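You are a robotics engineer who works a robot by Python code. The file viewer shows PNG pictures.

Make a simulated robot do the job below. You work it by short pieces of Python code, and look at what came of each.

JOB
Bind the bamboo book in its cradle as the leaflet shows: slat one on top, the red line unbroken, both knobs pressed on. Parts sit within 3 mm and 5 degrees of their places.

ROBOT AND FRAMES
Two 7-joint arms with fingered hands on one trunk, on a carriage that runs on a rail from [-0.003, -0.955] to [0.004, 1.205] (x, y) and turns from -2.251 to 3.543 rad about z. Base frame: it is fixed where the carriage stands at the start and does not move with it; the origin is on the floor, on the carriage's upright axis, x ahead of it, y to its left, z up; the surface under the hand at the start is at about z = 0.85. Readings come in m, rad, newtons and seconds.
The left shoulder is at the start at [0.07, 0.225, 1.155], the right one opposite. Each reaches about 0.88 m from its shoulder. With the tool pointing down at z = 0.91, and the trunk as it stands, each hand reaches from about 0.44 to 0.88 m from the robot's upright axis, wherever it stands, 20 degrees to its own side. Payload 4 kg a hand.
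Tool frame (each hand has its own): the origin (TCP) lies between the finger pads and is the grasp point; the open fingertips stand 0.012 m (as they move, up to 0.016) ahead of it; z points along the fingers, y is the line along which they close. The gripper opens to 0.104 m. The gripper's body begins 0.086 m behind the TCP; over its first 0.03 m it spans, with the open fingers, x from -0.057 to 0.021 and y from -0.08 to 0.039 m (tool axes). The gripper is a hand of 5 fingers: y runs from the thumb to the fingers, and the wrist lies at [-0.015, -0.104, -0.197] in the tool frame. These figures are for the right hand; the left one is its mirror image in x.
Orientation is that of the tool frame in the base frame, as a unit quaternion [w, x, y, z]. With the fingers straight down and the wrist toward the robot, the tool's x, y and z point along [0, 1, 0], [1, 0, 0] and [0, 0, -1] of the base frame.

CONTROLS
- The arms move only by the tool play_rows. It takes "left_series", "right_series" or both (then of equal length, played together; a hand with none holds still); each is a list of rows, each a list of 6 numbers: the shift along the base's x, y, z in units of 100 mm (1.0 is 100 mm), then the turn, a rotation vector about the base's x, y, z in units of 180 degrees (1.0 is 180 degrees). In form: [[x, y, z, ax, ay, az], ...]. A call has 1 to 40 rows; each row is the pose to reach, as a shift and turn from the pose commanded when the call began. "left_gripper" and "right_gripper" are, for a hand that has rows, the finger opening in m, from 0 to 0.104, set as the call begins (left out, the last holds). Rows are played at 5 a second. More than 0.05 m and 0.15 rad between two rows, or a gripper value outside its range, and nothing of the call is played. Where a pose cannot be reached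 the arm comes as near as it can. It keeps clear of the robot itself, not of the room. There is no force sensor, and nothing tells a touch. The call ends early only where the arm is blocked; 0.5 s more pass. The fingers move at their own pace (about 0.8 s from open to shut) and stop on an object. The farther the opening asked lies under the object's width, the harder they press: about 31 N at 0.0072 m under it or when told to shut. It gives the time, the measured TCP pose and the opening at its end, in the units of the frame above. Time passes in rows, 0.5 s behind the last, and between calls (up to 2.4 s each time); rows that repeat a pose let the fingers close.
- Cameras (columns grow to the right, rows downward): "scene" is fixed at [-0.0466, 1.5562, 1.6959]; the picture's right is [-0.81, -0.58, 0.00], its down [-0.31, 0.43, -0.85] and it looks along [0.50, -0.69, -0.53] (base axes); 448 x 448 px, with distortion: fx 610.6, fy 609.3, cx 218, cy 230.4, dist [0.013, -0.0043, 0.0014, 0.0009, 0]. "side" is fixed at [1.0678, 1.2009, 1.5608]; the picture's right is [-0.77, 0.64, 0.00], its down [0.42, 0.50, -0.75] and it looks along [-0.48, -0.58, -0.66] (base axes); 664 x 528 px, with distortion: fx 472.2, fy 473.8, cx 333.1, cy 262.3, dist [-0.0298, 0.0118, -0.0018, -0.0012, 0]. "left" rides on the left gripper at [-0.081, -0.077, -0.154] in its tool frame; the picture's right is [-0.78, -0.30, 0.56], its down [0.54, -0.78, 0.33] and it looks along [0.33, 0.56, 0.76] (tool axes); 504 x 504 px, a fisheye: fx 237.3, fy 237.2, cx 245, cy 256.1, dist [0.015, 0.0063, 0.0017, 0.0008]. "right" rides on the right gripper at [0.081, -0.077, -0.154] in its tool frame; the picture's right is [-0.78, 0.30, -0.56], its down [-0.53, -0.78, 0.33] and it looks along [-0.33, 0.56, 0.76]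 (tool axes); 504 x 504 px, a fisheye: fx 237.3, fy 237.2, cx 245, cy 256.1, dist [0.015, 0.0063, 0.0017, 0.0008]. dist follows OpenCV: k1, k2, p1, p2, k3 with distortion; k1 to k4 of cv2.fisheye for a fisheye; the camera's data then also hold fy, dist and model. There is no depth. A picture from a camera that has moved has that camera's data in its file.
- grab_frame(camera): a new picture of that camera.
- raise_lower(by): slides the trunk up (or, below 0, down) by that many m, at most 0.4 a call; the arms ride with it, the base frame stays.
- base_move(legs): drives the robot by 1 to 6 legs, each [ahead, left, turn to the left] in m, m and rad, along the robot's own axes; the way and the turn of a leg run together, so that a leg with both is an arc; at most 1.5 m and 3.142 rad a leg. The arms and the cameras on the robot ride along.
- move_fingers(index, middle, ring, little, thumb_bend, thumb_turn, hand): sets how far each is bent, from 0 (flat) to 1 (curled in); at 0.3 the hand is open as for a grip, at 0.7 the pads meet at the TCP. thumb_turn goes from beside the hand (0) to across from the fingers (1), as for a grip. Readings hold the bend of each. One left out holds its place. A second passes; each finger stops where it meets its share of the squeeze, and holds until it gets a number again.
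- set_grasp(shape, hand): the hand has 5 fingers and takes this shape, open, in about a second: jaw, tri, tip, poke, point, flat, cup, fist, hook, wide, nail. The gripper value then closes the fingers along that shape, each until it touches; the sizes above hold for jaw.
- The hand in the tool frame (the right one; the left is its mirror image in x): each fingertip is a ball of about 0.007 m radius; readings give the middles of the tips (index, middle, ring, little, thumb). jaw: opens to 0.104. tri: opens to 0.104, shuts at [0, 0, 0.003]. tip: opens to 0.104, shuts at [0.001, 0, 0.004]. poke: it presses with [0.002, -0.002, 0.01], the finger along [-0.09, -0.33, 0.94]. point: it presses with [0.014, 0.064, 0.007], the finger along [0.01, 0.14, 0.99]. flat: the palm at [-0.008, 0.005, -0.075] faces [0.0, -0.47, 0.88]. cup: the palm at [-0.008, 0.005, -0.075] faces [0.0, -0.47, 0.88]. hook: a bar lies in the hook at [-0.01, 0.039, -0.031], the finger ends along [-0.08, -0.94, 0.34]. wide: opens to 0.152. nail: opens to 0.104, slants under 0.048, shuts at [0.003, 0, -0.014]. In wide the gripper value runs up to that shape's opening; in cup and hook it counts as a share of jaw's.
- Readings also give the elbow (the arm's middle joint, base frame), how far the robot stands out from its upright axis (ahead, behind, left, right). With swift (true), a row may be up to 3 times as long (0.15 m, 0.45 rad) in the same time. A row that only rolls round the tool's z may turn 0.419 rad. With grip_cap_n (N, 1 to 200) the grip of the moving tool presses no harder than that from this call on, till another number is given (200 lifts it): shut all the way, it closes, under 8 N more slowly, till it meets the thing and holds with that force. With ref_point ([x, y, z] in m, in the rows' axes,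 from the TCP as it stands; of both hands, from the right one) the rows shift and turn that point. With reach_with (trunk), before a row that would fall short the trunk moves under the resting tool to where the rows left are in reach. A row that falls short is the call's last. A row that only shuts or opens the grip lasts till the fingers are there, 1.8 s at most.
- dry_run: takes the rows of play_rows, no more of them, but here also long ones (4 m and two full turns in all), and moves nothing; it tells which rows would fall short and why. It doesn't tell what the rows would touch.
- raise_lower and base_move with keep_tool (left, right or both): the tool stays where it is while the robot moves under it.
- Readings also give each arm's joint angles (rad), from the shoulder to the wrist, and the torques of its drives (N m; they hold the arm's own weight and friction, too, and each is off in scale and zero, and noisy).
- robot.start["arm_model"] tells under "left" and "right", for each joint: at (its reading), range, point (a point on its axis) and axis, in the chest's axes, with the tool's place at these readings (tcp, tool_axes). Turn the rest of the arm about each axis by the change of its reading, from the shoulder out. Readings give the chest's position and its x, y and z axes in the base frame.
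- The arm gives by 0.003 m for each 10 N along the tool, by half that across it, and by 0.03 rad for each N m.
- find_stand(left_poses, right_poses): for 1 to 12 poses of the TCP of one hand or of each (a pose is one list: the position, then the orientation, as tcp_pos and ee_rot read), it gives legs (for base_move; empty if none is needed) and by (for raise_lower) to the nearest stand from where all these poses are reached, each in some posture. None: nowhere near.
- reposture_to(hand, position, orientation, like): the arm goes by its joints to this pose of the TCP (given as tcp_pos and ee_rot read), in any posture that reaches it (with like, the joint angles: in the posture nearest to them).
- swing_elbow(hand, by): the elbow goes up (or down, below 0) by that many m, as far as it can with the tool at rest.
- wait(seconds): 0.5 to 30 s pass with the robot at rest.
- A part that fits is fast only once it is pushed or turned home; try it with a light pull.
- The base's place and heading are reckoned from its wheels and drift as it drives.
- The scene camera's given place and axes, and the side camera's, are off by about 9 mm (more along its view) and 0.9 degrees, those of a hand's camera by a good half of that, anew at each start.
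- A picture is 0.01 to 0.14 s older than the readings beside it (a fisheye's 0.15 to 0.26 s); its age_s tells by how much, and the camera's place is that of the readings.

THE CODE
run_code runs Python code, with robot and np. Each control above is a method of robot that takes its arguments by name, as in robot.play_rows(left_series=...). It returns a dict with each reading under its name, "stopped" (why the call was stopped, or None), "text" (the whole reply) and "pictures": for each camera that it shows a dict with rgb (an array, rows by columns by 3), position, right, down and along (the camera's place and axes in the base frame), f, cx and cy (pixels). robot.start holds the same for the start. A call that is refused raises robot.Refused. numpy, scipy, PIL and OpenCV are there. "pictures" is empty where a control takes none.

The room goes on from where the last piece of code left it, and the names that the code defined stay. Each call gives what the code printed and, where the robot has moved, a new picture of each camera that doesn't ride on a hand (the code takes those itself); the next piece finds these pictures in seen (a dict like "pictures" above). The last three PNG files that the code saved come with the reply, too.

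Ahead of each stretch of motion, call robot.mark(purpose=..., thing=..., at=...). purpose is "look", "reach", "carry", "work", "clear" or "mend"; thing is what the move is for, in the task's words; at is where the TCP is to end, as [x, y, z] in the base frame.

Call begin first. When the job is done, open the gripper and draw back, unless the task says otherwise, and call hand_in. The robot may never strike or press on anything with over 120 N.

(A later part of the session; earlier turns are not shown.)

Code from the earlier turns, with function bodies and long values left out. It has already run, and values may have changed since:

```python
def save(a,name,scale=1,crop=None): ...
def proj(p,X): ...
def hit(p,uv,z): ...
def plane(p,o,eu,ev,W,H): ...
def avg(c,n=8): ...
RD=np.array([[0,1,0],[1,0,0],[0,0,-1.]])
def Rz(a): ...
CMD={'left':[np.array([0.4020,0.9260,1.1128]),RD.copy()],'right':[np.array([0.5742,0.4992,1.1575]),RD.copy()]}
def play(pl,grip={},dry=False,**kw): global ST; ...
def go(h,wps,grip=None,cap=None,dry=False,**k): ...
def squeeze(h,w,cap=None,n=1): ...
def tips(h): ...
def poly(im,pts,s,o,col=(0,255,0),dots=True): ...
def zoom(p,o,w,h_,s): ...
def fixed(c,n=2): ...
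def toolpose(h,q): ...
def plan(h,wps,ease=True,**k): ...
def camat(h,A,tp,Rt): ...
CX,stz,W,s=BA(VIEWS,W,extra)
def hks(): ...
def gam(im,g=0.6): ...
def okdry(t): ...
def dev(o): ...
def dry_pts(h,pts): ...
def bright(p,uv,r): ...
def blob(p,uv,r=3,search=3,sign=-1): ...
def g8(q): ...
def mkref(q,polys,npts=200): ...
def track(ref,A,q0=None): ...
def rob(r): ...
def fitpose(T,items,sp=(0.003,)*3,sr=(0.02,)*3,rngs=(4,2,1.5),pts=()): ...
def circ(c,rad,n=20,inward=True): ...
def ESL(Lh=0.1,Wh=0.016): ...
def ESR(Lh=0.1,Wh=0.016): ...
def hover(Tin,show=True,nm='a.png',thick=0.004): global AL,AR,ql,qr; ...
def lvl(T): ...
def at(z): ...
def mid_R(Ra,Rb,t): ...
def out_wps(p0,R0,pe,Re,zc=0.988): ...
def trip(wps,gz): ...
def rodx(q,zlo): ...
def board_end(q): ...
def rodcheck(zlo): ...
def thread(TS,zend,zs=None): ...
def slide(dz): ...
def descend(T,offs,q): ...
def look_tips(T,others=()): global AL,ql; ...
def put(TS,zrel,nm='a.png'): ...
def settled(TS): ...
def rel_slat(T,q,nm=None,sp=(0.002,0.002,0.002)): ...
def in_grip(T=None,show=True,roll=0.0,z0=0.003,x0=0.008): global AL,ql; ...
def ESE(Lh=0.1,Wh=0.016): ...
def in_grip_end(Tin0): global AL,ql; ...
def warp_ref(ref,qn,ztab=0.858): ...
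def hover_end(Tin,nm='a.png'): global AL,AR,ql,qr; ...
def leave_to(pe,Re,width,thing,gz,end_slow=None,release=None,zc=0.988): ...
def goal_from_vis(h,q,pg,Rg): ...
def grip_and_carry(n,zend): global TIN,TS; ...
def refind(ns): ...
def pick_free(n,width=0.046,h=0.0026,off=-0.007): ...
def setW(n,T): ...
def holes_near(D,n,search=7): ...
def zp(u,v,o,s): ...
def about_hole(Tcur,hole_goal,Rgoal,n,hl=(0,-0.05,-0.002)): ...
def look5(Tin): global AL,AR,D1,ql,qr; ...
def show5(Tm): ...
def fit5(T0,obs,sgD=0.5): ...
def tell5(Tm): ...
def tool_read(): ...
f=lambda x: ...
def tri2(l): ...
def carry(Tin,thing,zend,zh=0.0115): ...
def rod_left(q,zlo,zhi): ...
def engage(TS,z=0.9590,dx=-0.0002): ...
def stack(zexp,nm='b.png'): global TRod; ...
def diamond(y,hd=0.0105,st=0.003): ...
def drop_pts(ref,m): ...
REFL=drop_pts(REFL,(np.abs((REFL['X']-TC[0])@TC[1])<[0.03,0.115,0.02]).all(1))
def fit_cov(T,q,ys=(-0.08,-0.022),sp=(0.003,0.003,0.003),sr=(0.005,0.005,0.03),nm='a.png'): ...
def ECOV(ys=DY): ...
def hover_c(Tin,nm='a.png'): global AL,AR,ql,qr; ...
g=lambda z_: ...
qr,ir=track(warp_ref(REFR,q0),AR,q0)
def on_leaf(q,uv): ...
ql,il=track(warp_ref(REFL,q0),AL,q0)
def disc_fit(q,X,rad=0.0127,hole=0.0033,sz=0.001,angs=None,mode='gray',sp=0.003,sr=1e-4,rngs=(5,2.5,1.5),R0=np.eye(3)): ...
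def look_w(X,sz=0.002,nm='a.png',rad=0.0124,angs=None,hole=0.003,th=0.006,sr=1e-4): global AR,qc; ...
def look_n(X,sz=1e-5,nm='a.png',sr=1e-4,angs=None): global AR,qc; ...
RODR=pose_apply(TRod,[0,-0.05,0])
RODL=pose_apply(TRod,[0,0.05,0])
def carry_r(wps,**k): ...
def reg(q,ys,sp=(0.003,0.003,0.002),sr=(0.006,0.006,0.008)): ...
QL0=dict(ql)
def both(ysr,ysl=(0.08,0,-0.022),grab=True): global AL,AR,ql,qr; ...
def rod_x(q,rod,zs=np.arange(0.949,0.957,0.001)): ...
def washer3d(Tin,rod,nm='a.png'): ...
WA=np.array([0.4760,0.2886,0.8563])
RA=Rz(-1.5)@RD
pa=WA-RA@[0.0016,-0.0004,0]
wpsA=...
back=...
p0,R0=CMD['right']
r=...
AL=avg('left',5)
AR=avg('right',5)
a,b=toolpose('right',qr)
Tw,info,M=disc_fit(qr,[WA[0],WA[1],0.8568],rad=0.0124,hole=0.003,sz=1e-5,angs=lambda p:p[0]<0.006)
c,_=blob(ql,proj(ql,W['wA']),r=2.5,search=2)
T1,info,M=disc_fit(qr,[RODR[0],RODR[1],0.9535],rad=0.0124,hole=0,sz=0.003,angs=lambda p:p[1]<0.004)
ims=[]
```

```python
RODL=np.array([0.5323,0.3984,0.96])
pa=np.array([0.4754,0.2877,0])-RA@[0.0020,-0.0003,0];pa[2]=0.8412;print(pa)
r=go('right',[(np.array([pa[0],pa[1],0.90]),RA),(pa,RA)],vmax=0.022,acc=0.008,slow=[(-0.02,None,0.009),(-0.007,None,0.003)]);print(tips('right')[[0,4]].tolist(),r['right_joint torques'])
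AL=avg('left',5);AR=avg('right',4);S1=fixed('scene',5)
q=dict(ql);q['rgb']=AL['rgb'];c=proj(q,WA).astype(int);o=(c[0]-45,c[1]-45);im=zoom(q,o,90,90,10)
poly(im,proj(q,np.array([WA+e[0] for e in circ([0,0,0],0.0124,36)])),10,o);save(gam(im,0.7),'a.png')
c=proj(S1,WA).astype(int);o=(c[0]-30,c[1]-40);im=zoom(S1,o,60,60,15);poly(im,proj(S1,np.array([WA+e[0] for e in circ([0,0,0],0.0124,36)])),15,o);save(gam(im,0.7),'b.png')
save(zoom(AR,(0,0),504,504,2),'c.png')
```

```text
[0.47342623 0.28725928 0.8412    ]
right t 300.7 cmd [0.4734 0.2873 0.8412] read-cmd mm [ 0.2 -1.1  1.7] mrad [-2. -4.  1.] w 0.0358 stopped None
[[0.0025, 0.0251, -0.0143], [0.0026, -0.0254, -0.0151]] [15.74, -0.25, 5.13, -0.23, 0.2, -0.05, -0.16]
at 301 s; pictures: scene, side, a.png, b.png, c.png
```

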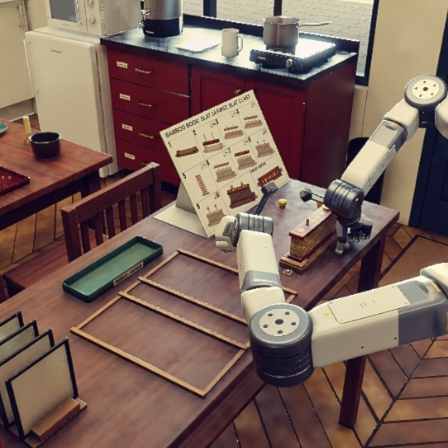

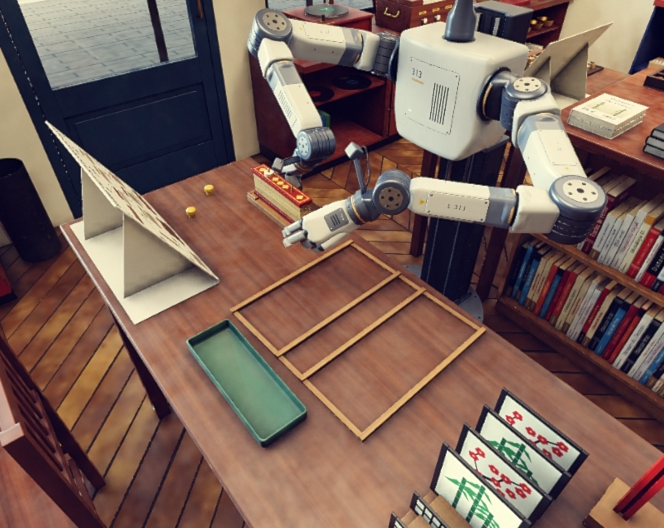

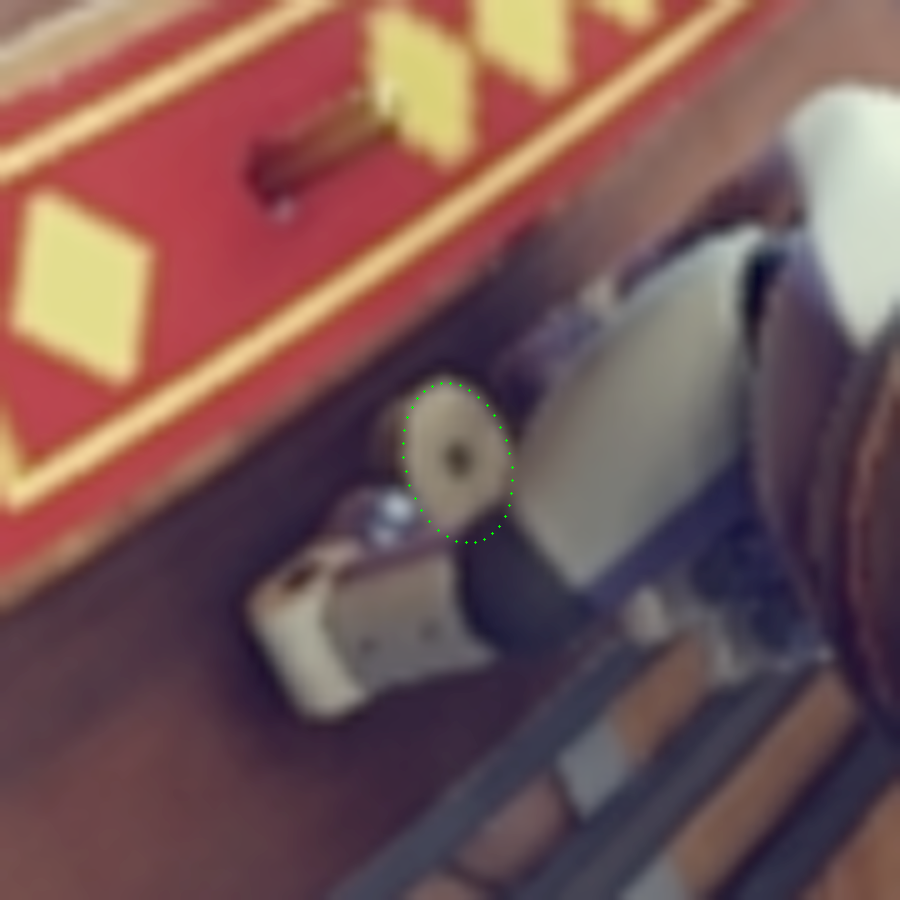

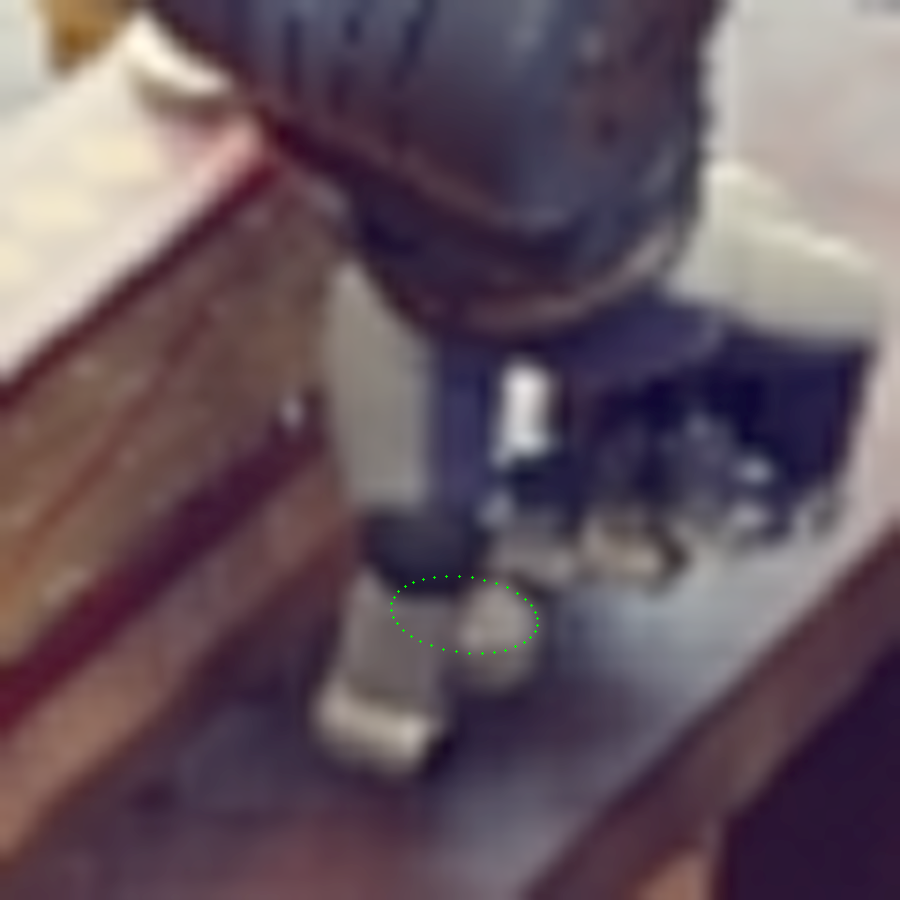

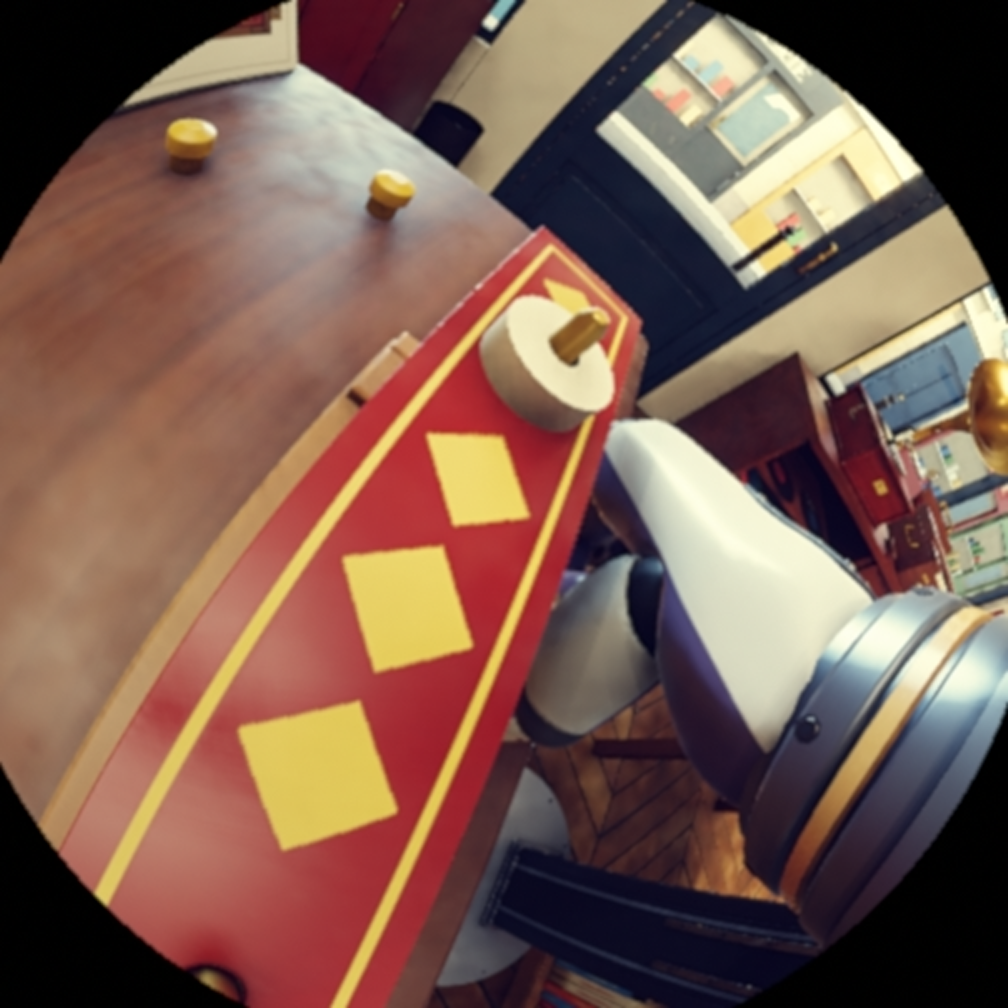

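```python
r=squeeze('right',0.0,cap=5);print(tips('right')[[0,4]].tolist())
robot.mark(purpose="carry",thing="second washer onto the left rod",at=[0.533,0.397,0.941])
p0,R0=CMD['right']
r=play({'right':[(p0+[0,0,z],R0) for z in (0.002,0.008,0.016,0.018)]});print(tips('right')[[0,4]].tolist())
AL=avg('left',5);S1=fixed('scene',5)
q=dict(ql);q['rgb']=AL['rgb'];X=WA+[0,0,0.0155];c=proj(q,X).astype(int);o=(c[0]-45,c[1]-45);im=zoom(q,o,90,90,10)
poly(im,proj(q,np.array([X+e[0] for z in (0,-0.0075) for e in circ([0,0,z],0.0124,36)])),10,o);save(gam(im,0.7),'a.png')
```

```text
right t 301.5 cmd [0.4734 0.2873 0.8412] read-cmd mm [ 0.2 -1.3  1.6] mrad [-2. -4.  1.] w 0.0246 stopped None
[[0.003, 0.0168, -0.0143], [0.0015, -0.0203, -0.0155]]
right t 302.8 cmd [0.4734 0.2873 0.8592] read-cmd mm [-0.6  0.  -0.4] mrad [ 2. -2.  1.] w 0.0161 stopped None
[[0.0029, 0.012, -0.0134], [0.0028, -0.0213, -0.0143]]
at 303 s; pictures: scene, side, a.png
```

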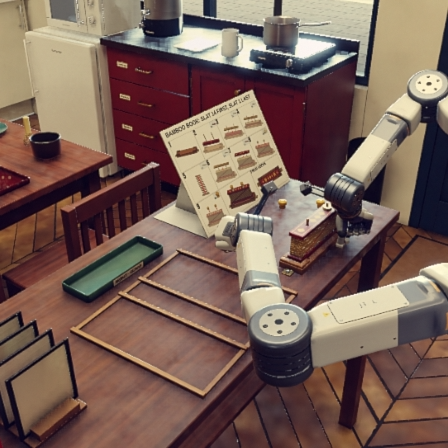

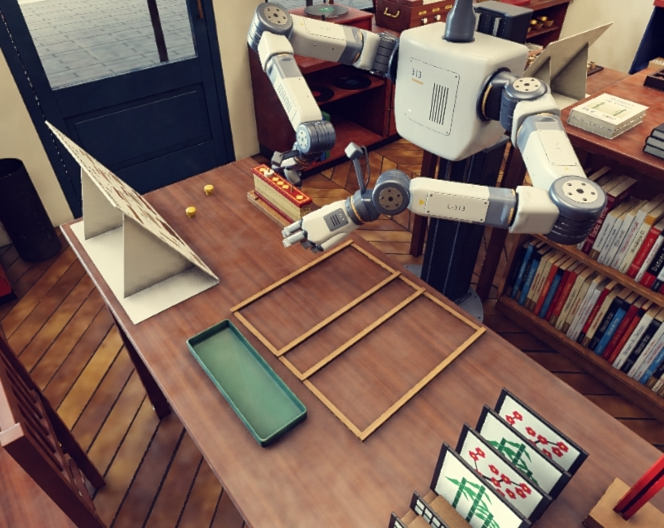

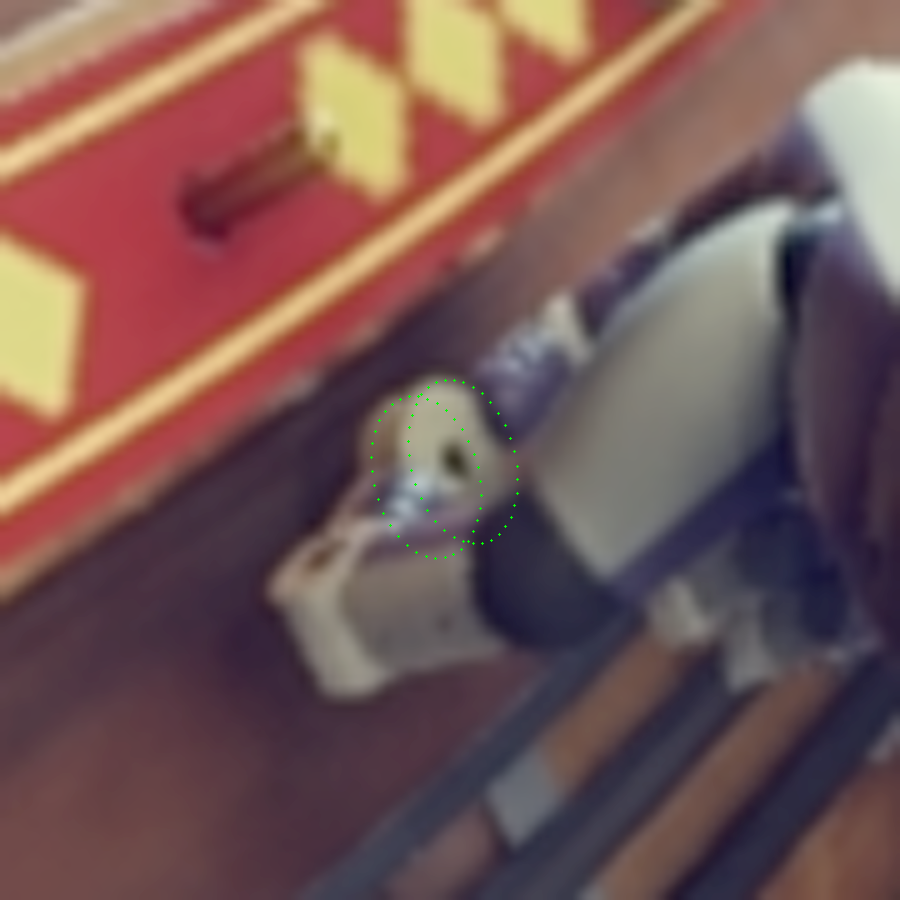

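```python
Tin=np.array([0.0020,-0.0025,-0.0135])
pg=np.array([RODL[0],RODL[1],0.9775])-RD@Tin-[0.0008,0,0]
p0,R0=CMD['right']
r=carry_r([(np.array([p0[0],p0[1],0.972]),RA),(pg+[0,0,0.011],RD),(pg,RD)],vmax=0.04,acc=0.011,rnd=[0.02,0.008],slow=[(-0.03,None,0.02),(-0.015,None,0.008),(-0.003,None,0.0015)])
both((0.0,-0.022,0.022));X,Tw=washer3d(Tin,RODL)
save(zoom(AR,(0,0),504,504,2),'b.png')
im=plane(qr,[0.516,0.46,0.965],[0,-0.0002,0],[0,0,-0.0002],1150,500);save(gam(im,0.65),'c.png')
```

```text
right t 307.8 cmd [0.534  0.3964 0.964 ] read-cmd mm [-1.1 -0.7  0.4] mrad [-4.  1. -3.] w 0.0163 stopped None
[[0.0029, 0.012, -0.0134], [-0.0089, -0.0023, -0.0572], [0.0018, -0.0203, -0.0147]] [2.049, 0.466, -1.995, 1.991, -1.932, 1.194, -1.511]
reg (145, 192, 0.063) [(38, 0.2)] [ 0.2 -2.2 -0.4] [(8, 0.13)] right vis-cmd [0.6 0.1 0.2] [-0.1 -0.  -0.1]
right only [0.5318 0.399  0.9774] rpy(mrad) [30.7 31.8 -0. ] [(22, 0.11), (16, 0.07)]
triangulated [0.5318 0.399  0.9775] [np.float64(0.01), np.float64(0.0)] 0.86 minus rod mm [-0.5  0.6 17.5] | right-only minus rod [-0.5  0.6 17.4] in tool [  2.5  -2.9 -13.3]
at 308 s; pictures: scene, side, a.png, b.png, c.png
```

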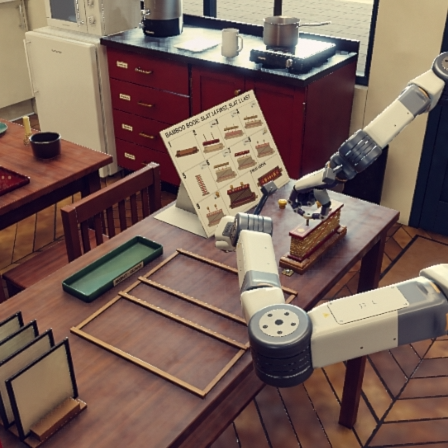

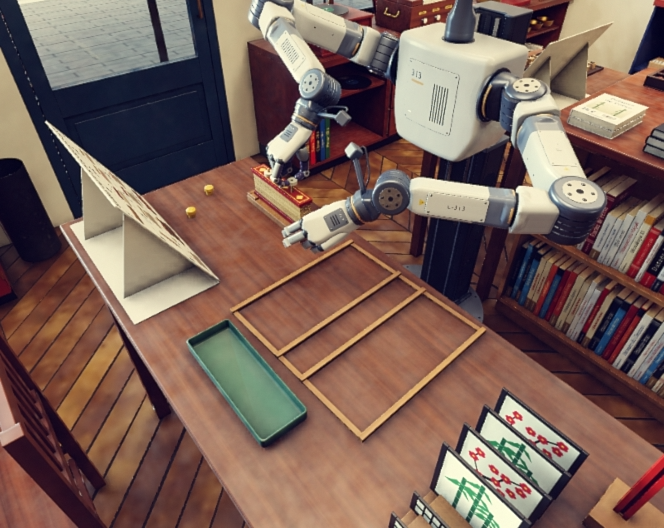

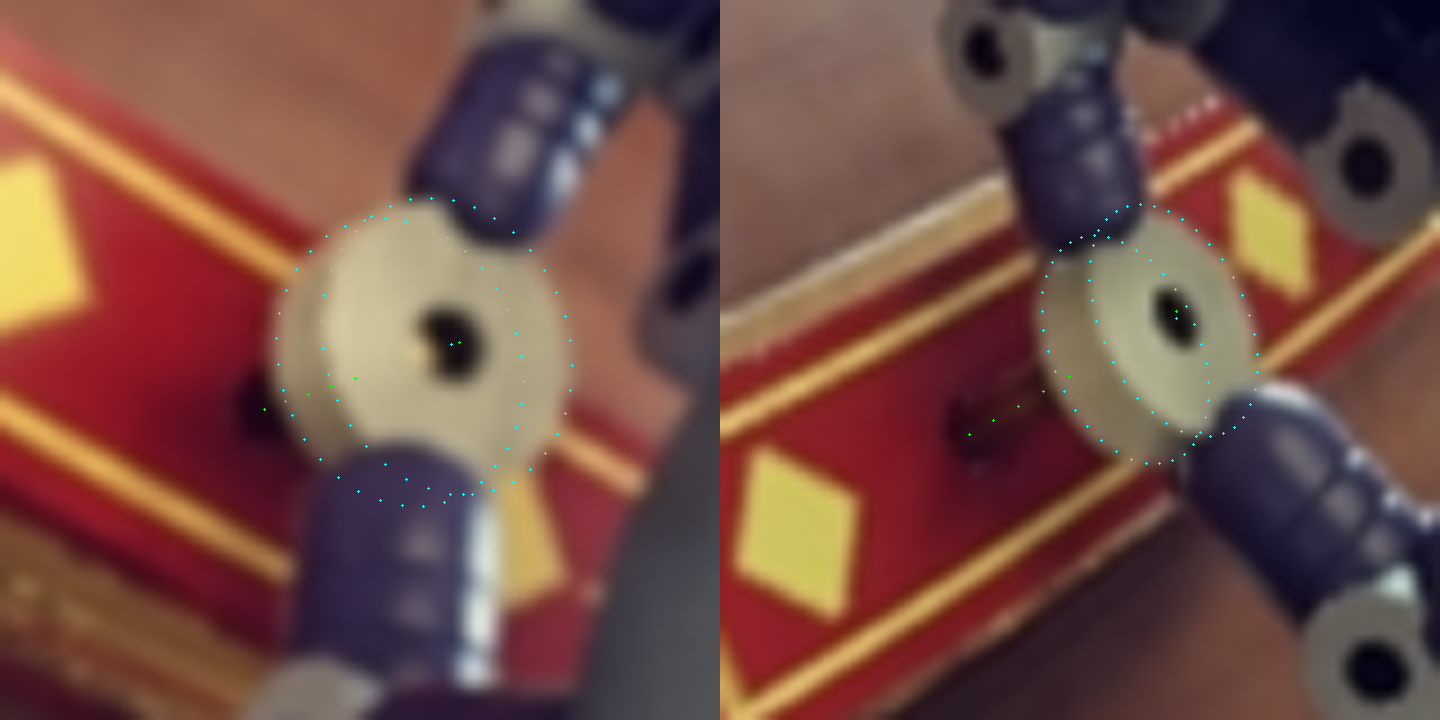

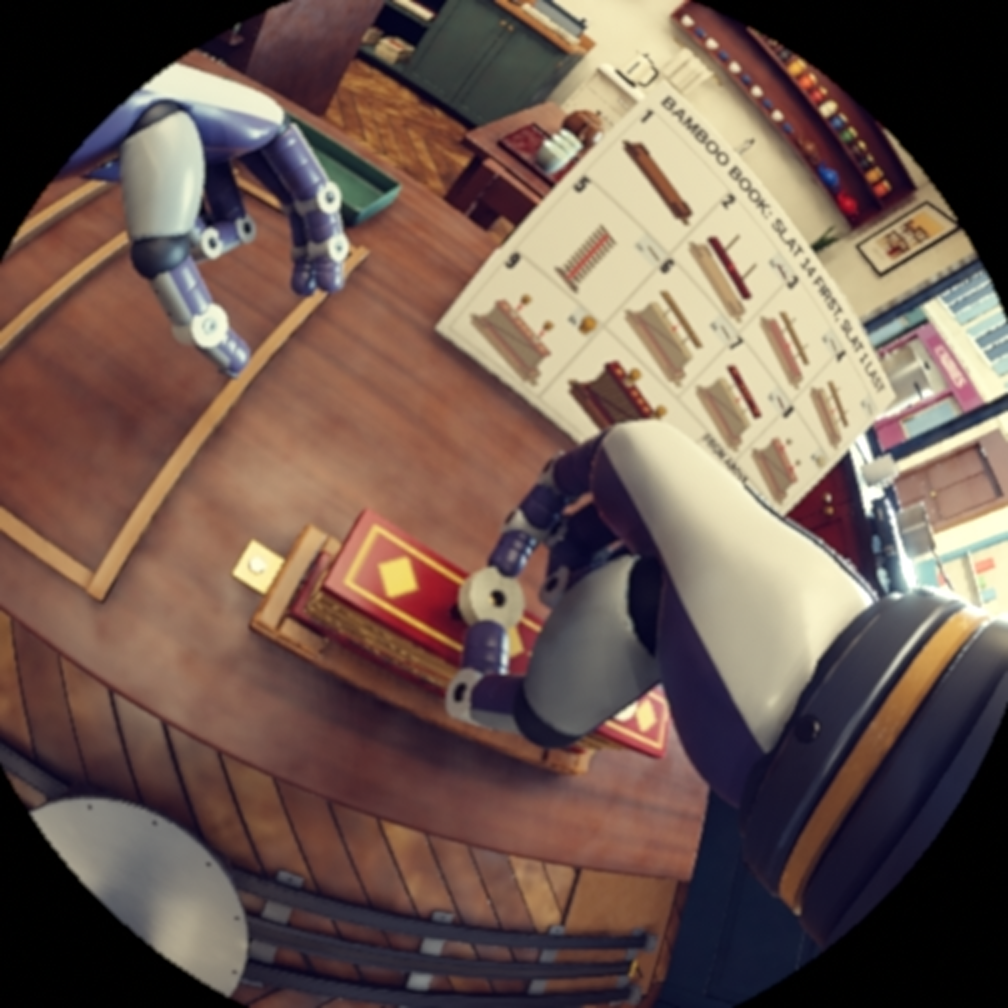

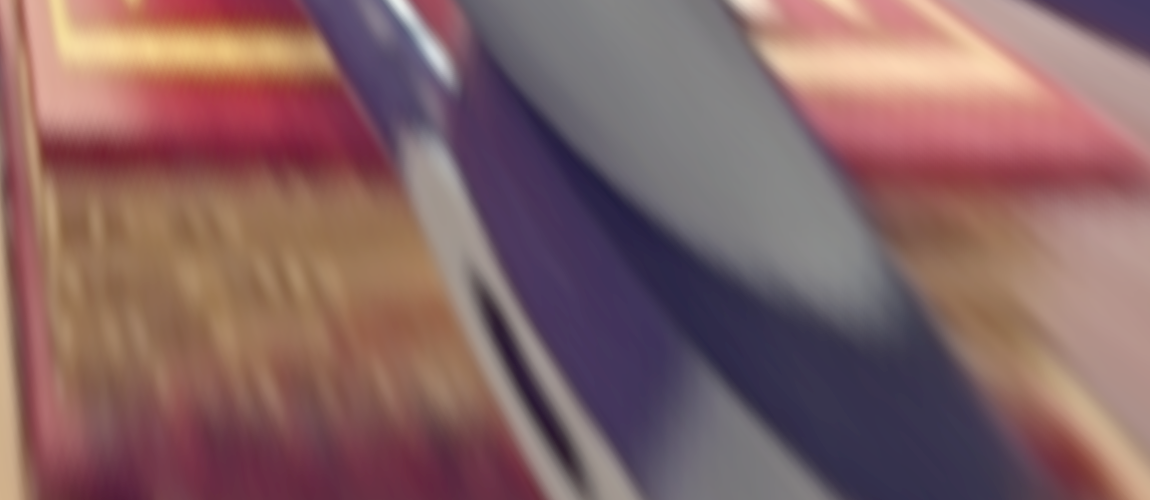

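```python
both((0.08,),ysl=(0.08,-0.022),grab=False);X,Tw=washer3d(Tin,RODL)
```

```text
reg (145, 192, 0.063) [(32, 0.16)] [ 0.1 -1.8 -0. ] [(16, 0.08)] right vis-cmd [0.8 0.2 0. ] [-0.   0.2 -0.4]
right only [0.532  0.399  0.9772] rpy(mrad) [30.9 31.9 -0. ] [(22, 0.11), (16, 0.07)]
triangulated [0.5318 0.3993 0.9778] [np.float64(0.09), np.float64(0.08)] 0.86 minus rod mm [-0.5  0.9 17.8] | right-only minus rod [-0.3  0.6 17.2] in tool [  2.7  -3.  -13.8]
at 308 s; pictures: a.png
```

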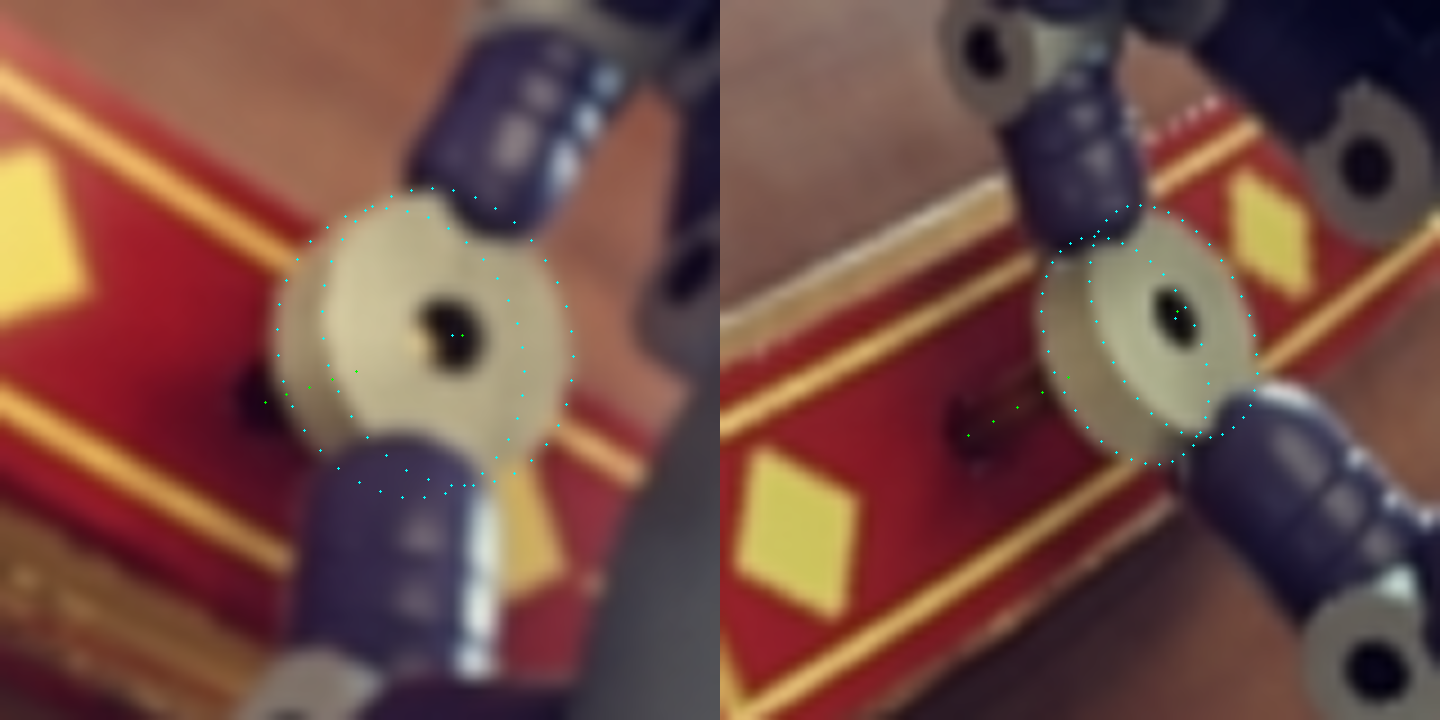

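```python
p0,R0=CMD['right'];d=np.array([0.0004,-0.0007,0])
r=play({'right':[(p0+d+[0,0,-z],R0) for z in (0.002,0.005,0.008,0.011,0.0135,0.0145,0.0145)]})
a,b=toolpose('right',qr);Tin=(X-a)@b
both((0.08,),ysl=(0.08,-0.022));X2,Tw=washer3d(Tin,RODL)
```

```text
right t 309.3 cmd [0.5344 0.3957 0.9495] read-cmd mm [ 0.1  0.4 -0.3] mrad [-4.  1. -3.] w 0.0163 stopped None
reg (143, 192, 0.065) [(17, 0.09)] [ 0.2 -1.3  0.4] [(16, 0.1)] right vis-cmd [ 1.2 -0.1  0.4] [ 0.2  0.1 -1.1]
right only [0.5318 0.3987 0.9634] rpy(mrad) [50.2 -8.9  0. ] [(23, 0.1), (16, 0.43)]
triangulated [0.5311 0.3994 0.9644] [np.float64(0.23), np.float64(0.18)] 0.72 minus rod mm [-1.2  1.   4.4] | right-only minus rod [-0.5  0.3  3.4] in tool [  3.8  -4.5 -14.5]
at 309 s; pictures: scene, side, a.png
```

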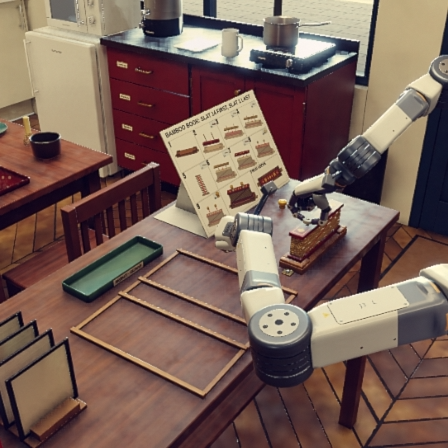

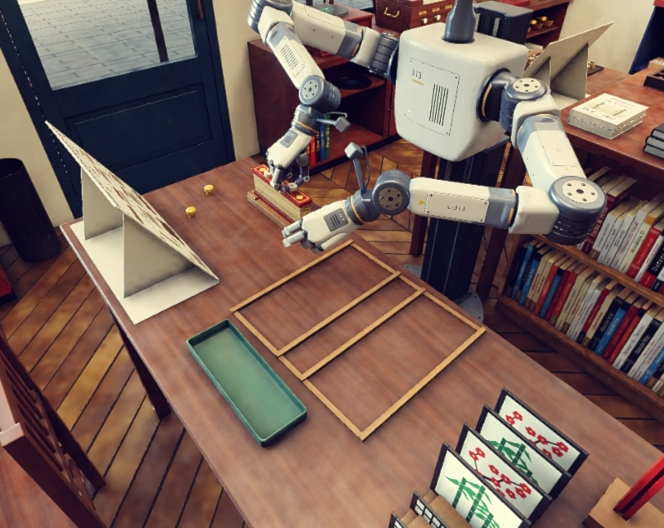

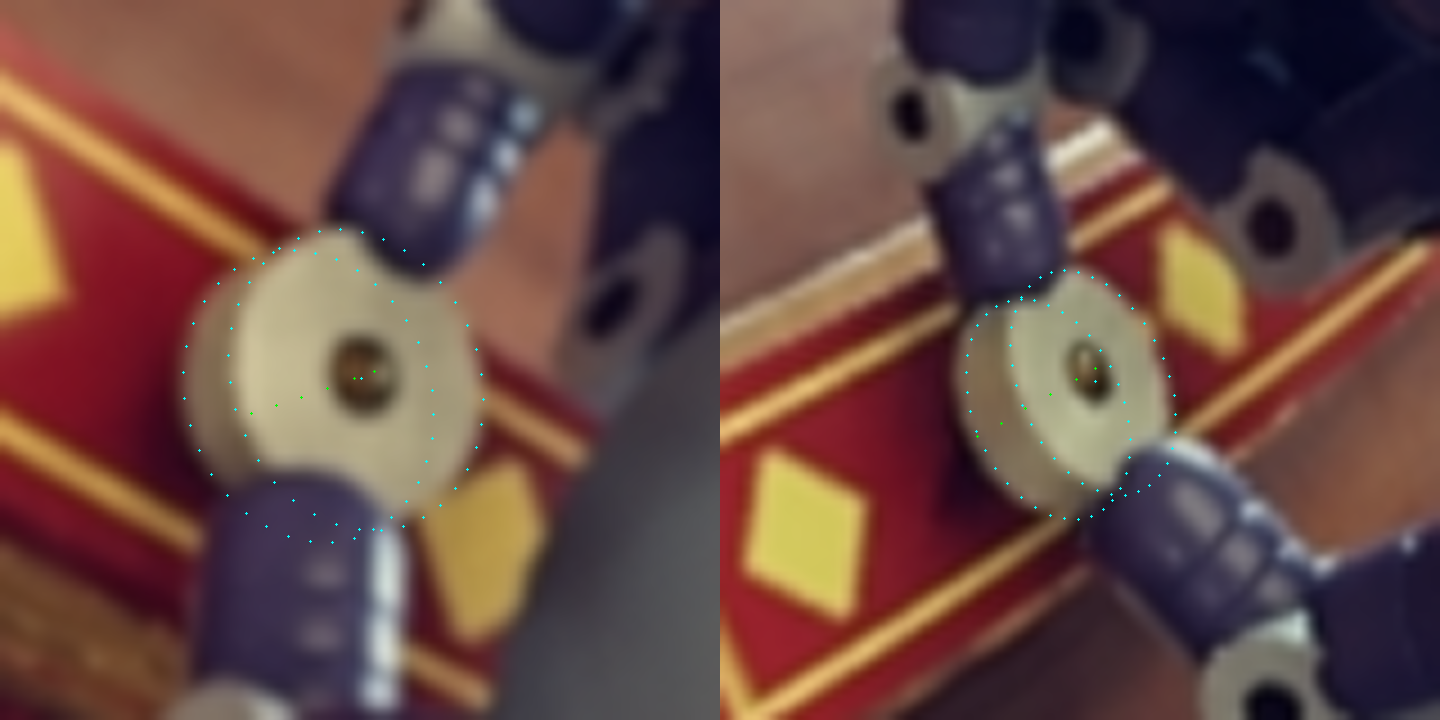

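```python
p0,R0=CMD['right']
r=play({'right':[(p0+[0,0,-z],R0) for z in (0.003,0.0065,0.0083,0.0088)]});print(tips('right')[[0,4]].tolist(),r['right_joint torques'])
AL=avg('left',8);q=dict(QL0);q.pop('g',None);q['rgb']=AL['rgb'];qlw,il0=track(warp_ref(REFL,QL0),AL,q);D1=fixed('side',8);S1=fixed('scene',8)
def knob_pts(X,rh=0.012,hh=0.009,rs=0.007,H=0.020):
    return np.array([X+e[0] for r_,z in ((rh,0),(rh,-hh),(rs,-H)) for e in circ([0,0,z],r_,30)])
ims=[]
for k in ('kA','kB'):
    row=[]
    for q in (qlw,D1,S1):
        c=proj(q,W[k]-[0,0,0.008]).astype(int);o=(c[0]-12,c[1]-12);im=zoom(q,o,25,25,18);poly(im,proj(q,knob_pts(W[k])),18,o);row.append(im)
    ims.append(np.hstack(row));print(k,W[k])
save(np.vstack(ims),'a.png')
```

```text
right t 310.4 cmd [0.5344 0.3957 0.9407] read-cmd mm [-0.2 -1.2  0.7] mrad [-4.  1. -3.] w 0.0171 stopped None
[[0.0029, 0.012, -0.0134], [0.0014, -0.0208, -0.0151]] [16.59, 0.48, 6.93, -1.47, -0.42, -0.1, -0.12]
kA [0.71376637 0.20369214 0.86897287]
kB [0.62760607 0.13786659 0.86850874]
at 310 s; pictures: scene, side, a.png
```

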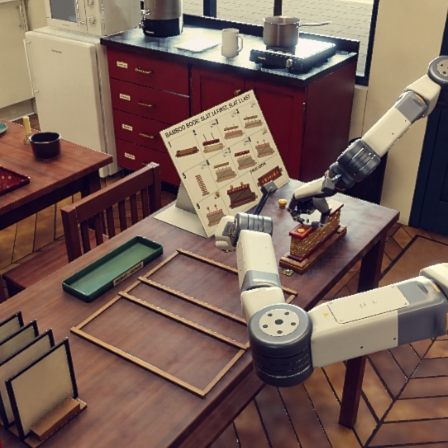

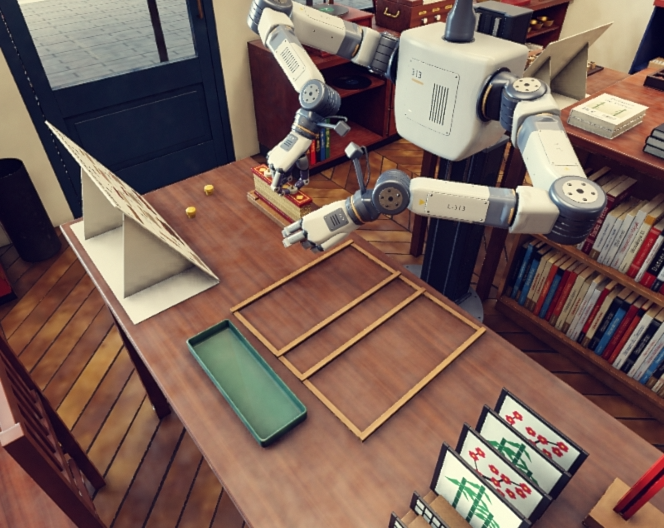

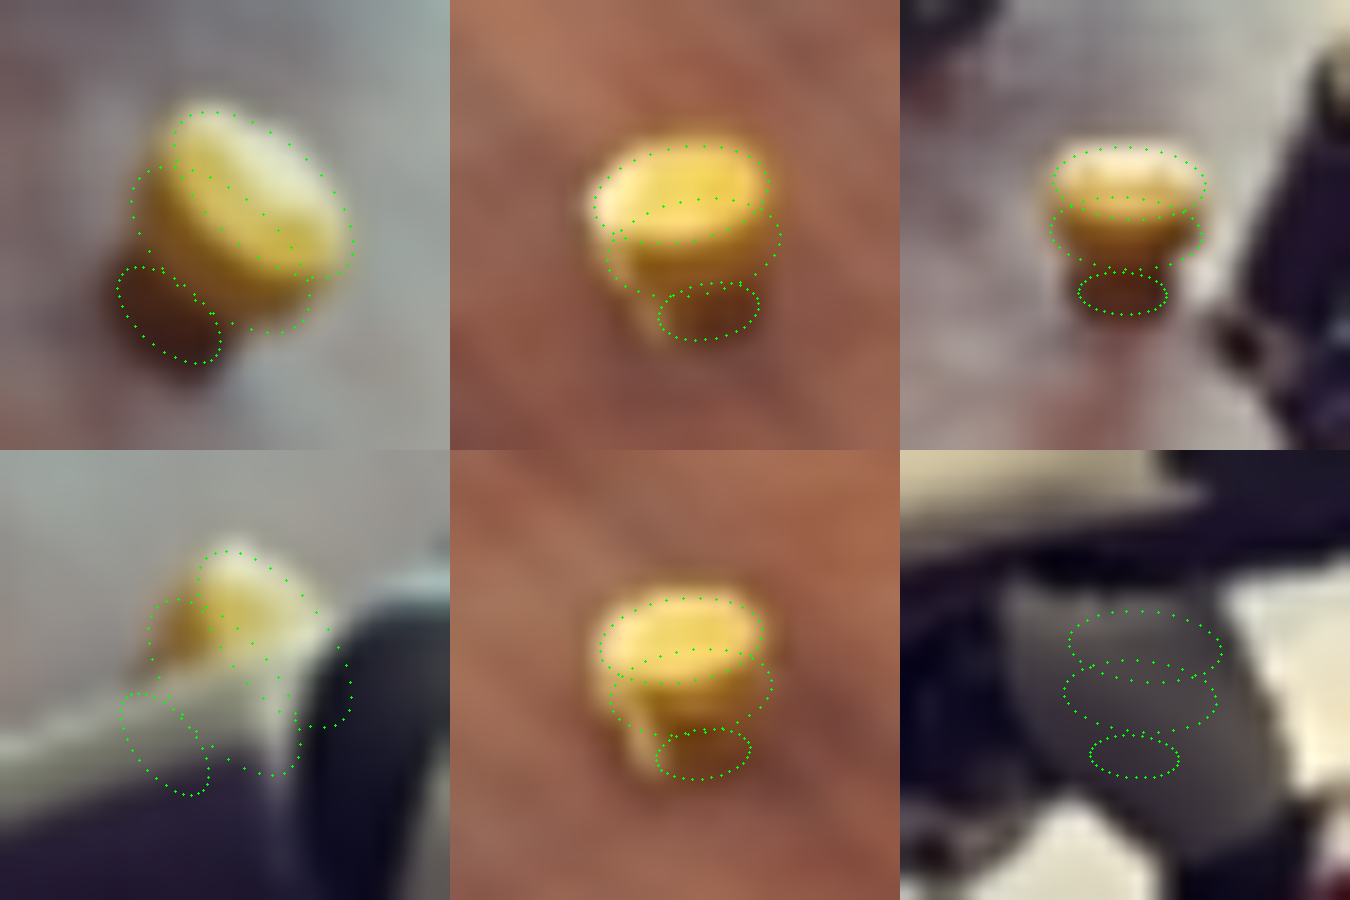

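```python
robot.mark(purpose="clear",thing="second washer on the rod",at=[0.5344,0.3957,0.968])
r=squeeze('right',0.035)
KB=W['kB'].copy();KA=W['kA'].copy()
robot.mark(purpose="reach",thing="first knob",at=[float(KB[0]),float(KB[1]),0.869])
p0,R0=CMD['right'];pre=np.array([KB[0]-0.0005,KB[1],0.896])
pl=plan('right',[(p0+[0,0,0.029],R0),(np.array([0.60,0.26,0.968]),RD),(pre+[0,0.006,0.025],RD),(pre,RD)],rnd=[0.008,0.06,0.015],slow=[(0,0.012,0.008)])
t=play({'right':list(pl)},dry=True);assert okdry(t),t
r=play({'right':pl})
ST=robot.set_grasp(shape='tri',hand='right');print(ST['right_fingertips'],r['right_joint angles'])
AL=avg('left',5);AR=avg('right',6);qc=camat('right',AR,*CMD['right'])
c=proj(qc,KB-[0,0,0.008]).astype(int);o=(c[0]-30,c[1]-30);im=zoom(qc,o,60,60,15);poly(im,proj(qc,knob_pts(KB,0.0125,0.008,0.0085,0.0195)),15,o);save(im,'a.png')
save(zoom(AL,(330,230),170,190,5),'b.png');save(zoom(AR,(0,0),504,504,2),'c.png')
```

```text
right t 311.7 cmd [0.5344 0.3957 0.9407] read-cmd mm [-0.2 -1.1  0.8] mrad [-4.  1. -3.] w 0.0359 stopped None
right t 314.5 cmd [0.6271 0.1379 0.896 ] read-cmd mm [-1.2 -1.4 -0.2] mrad [-3.  0. -3.] w 0.0354 stopped None
[[0.0073, 0.0575, 0.0026], [-0.0084, 0.0518, 0.0049], [-0.0243, -0.0073, -0.0553], [-0.0353, -0.0074, -0.0619], [0.001, -0.0562, 0.0028]] [1.897, 0.984, -2.117, 1.714, -1.96, 0.82, -2.203]
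at 316 s; pictures: scene, side, a.png, b.png, c.png
```

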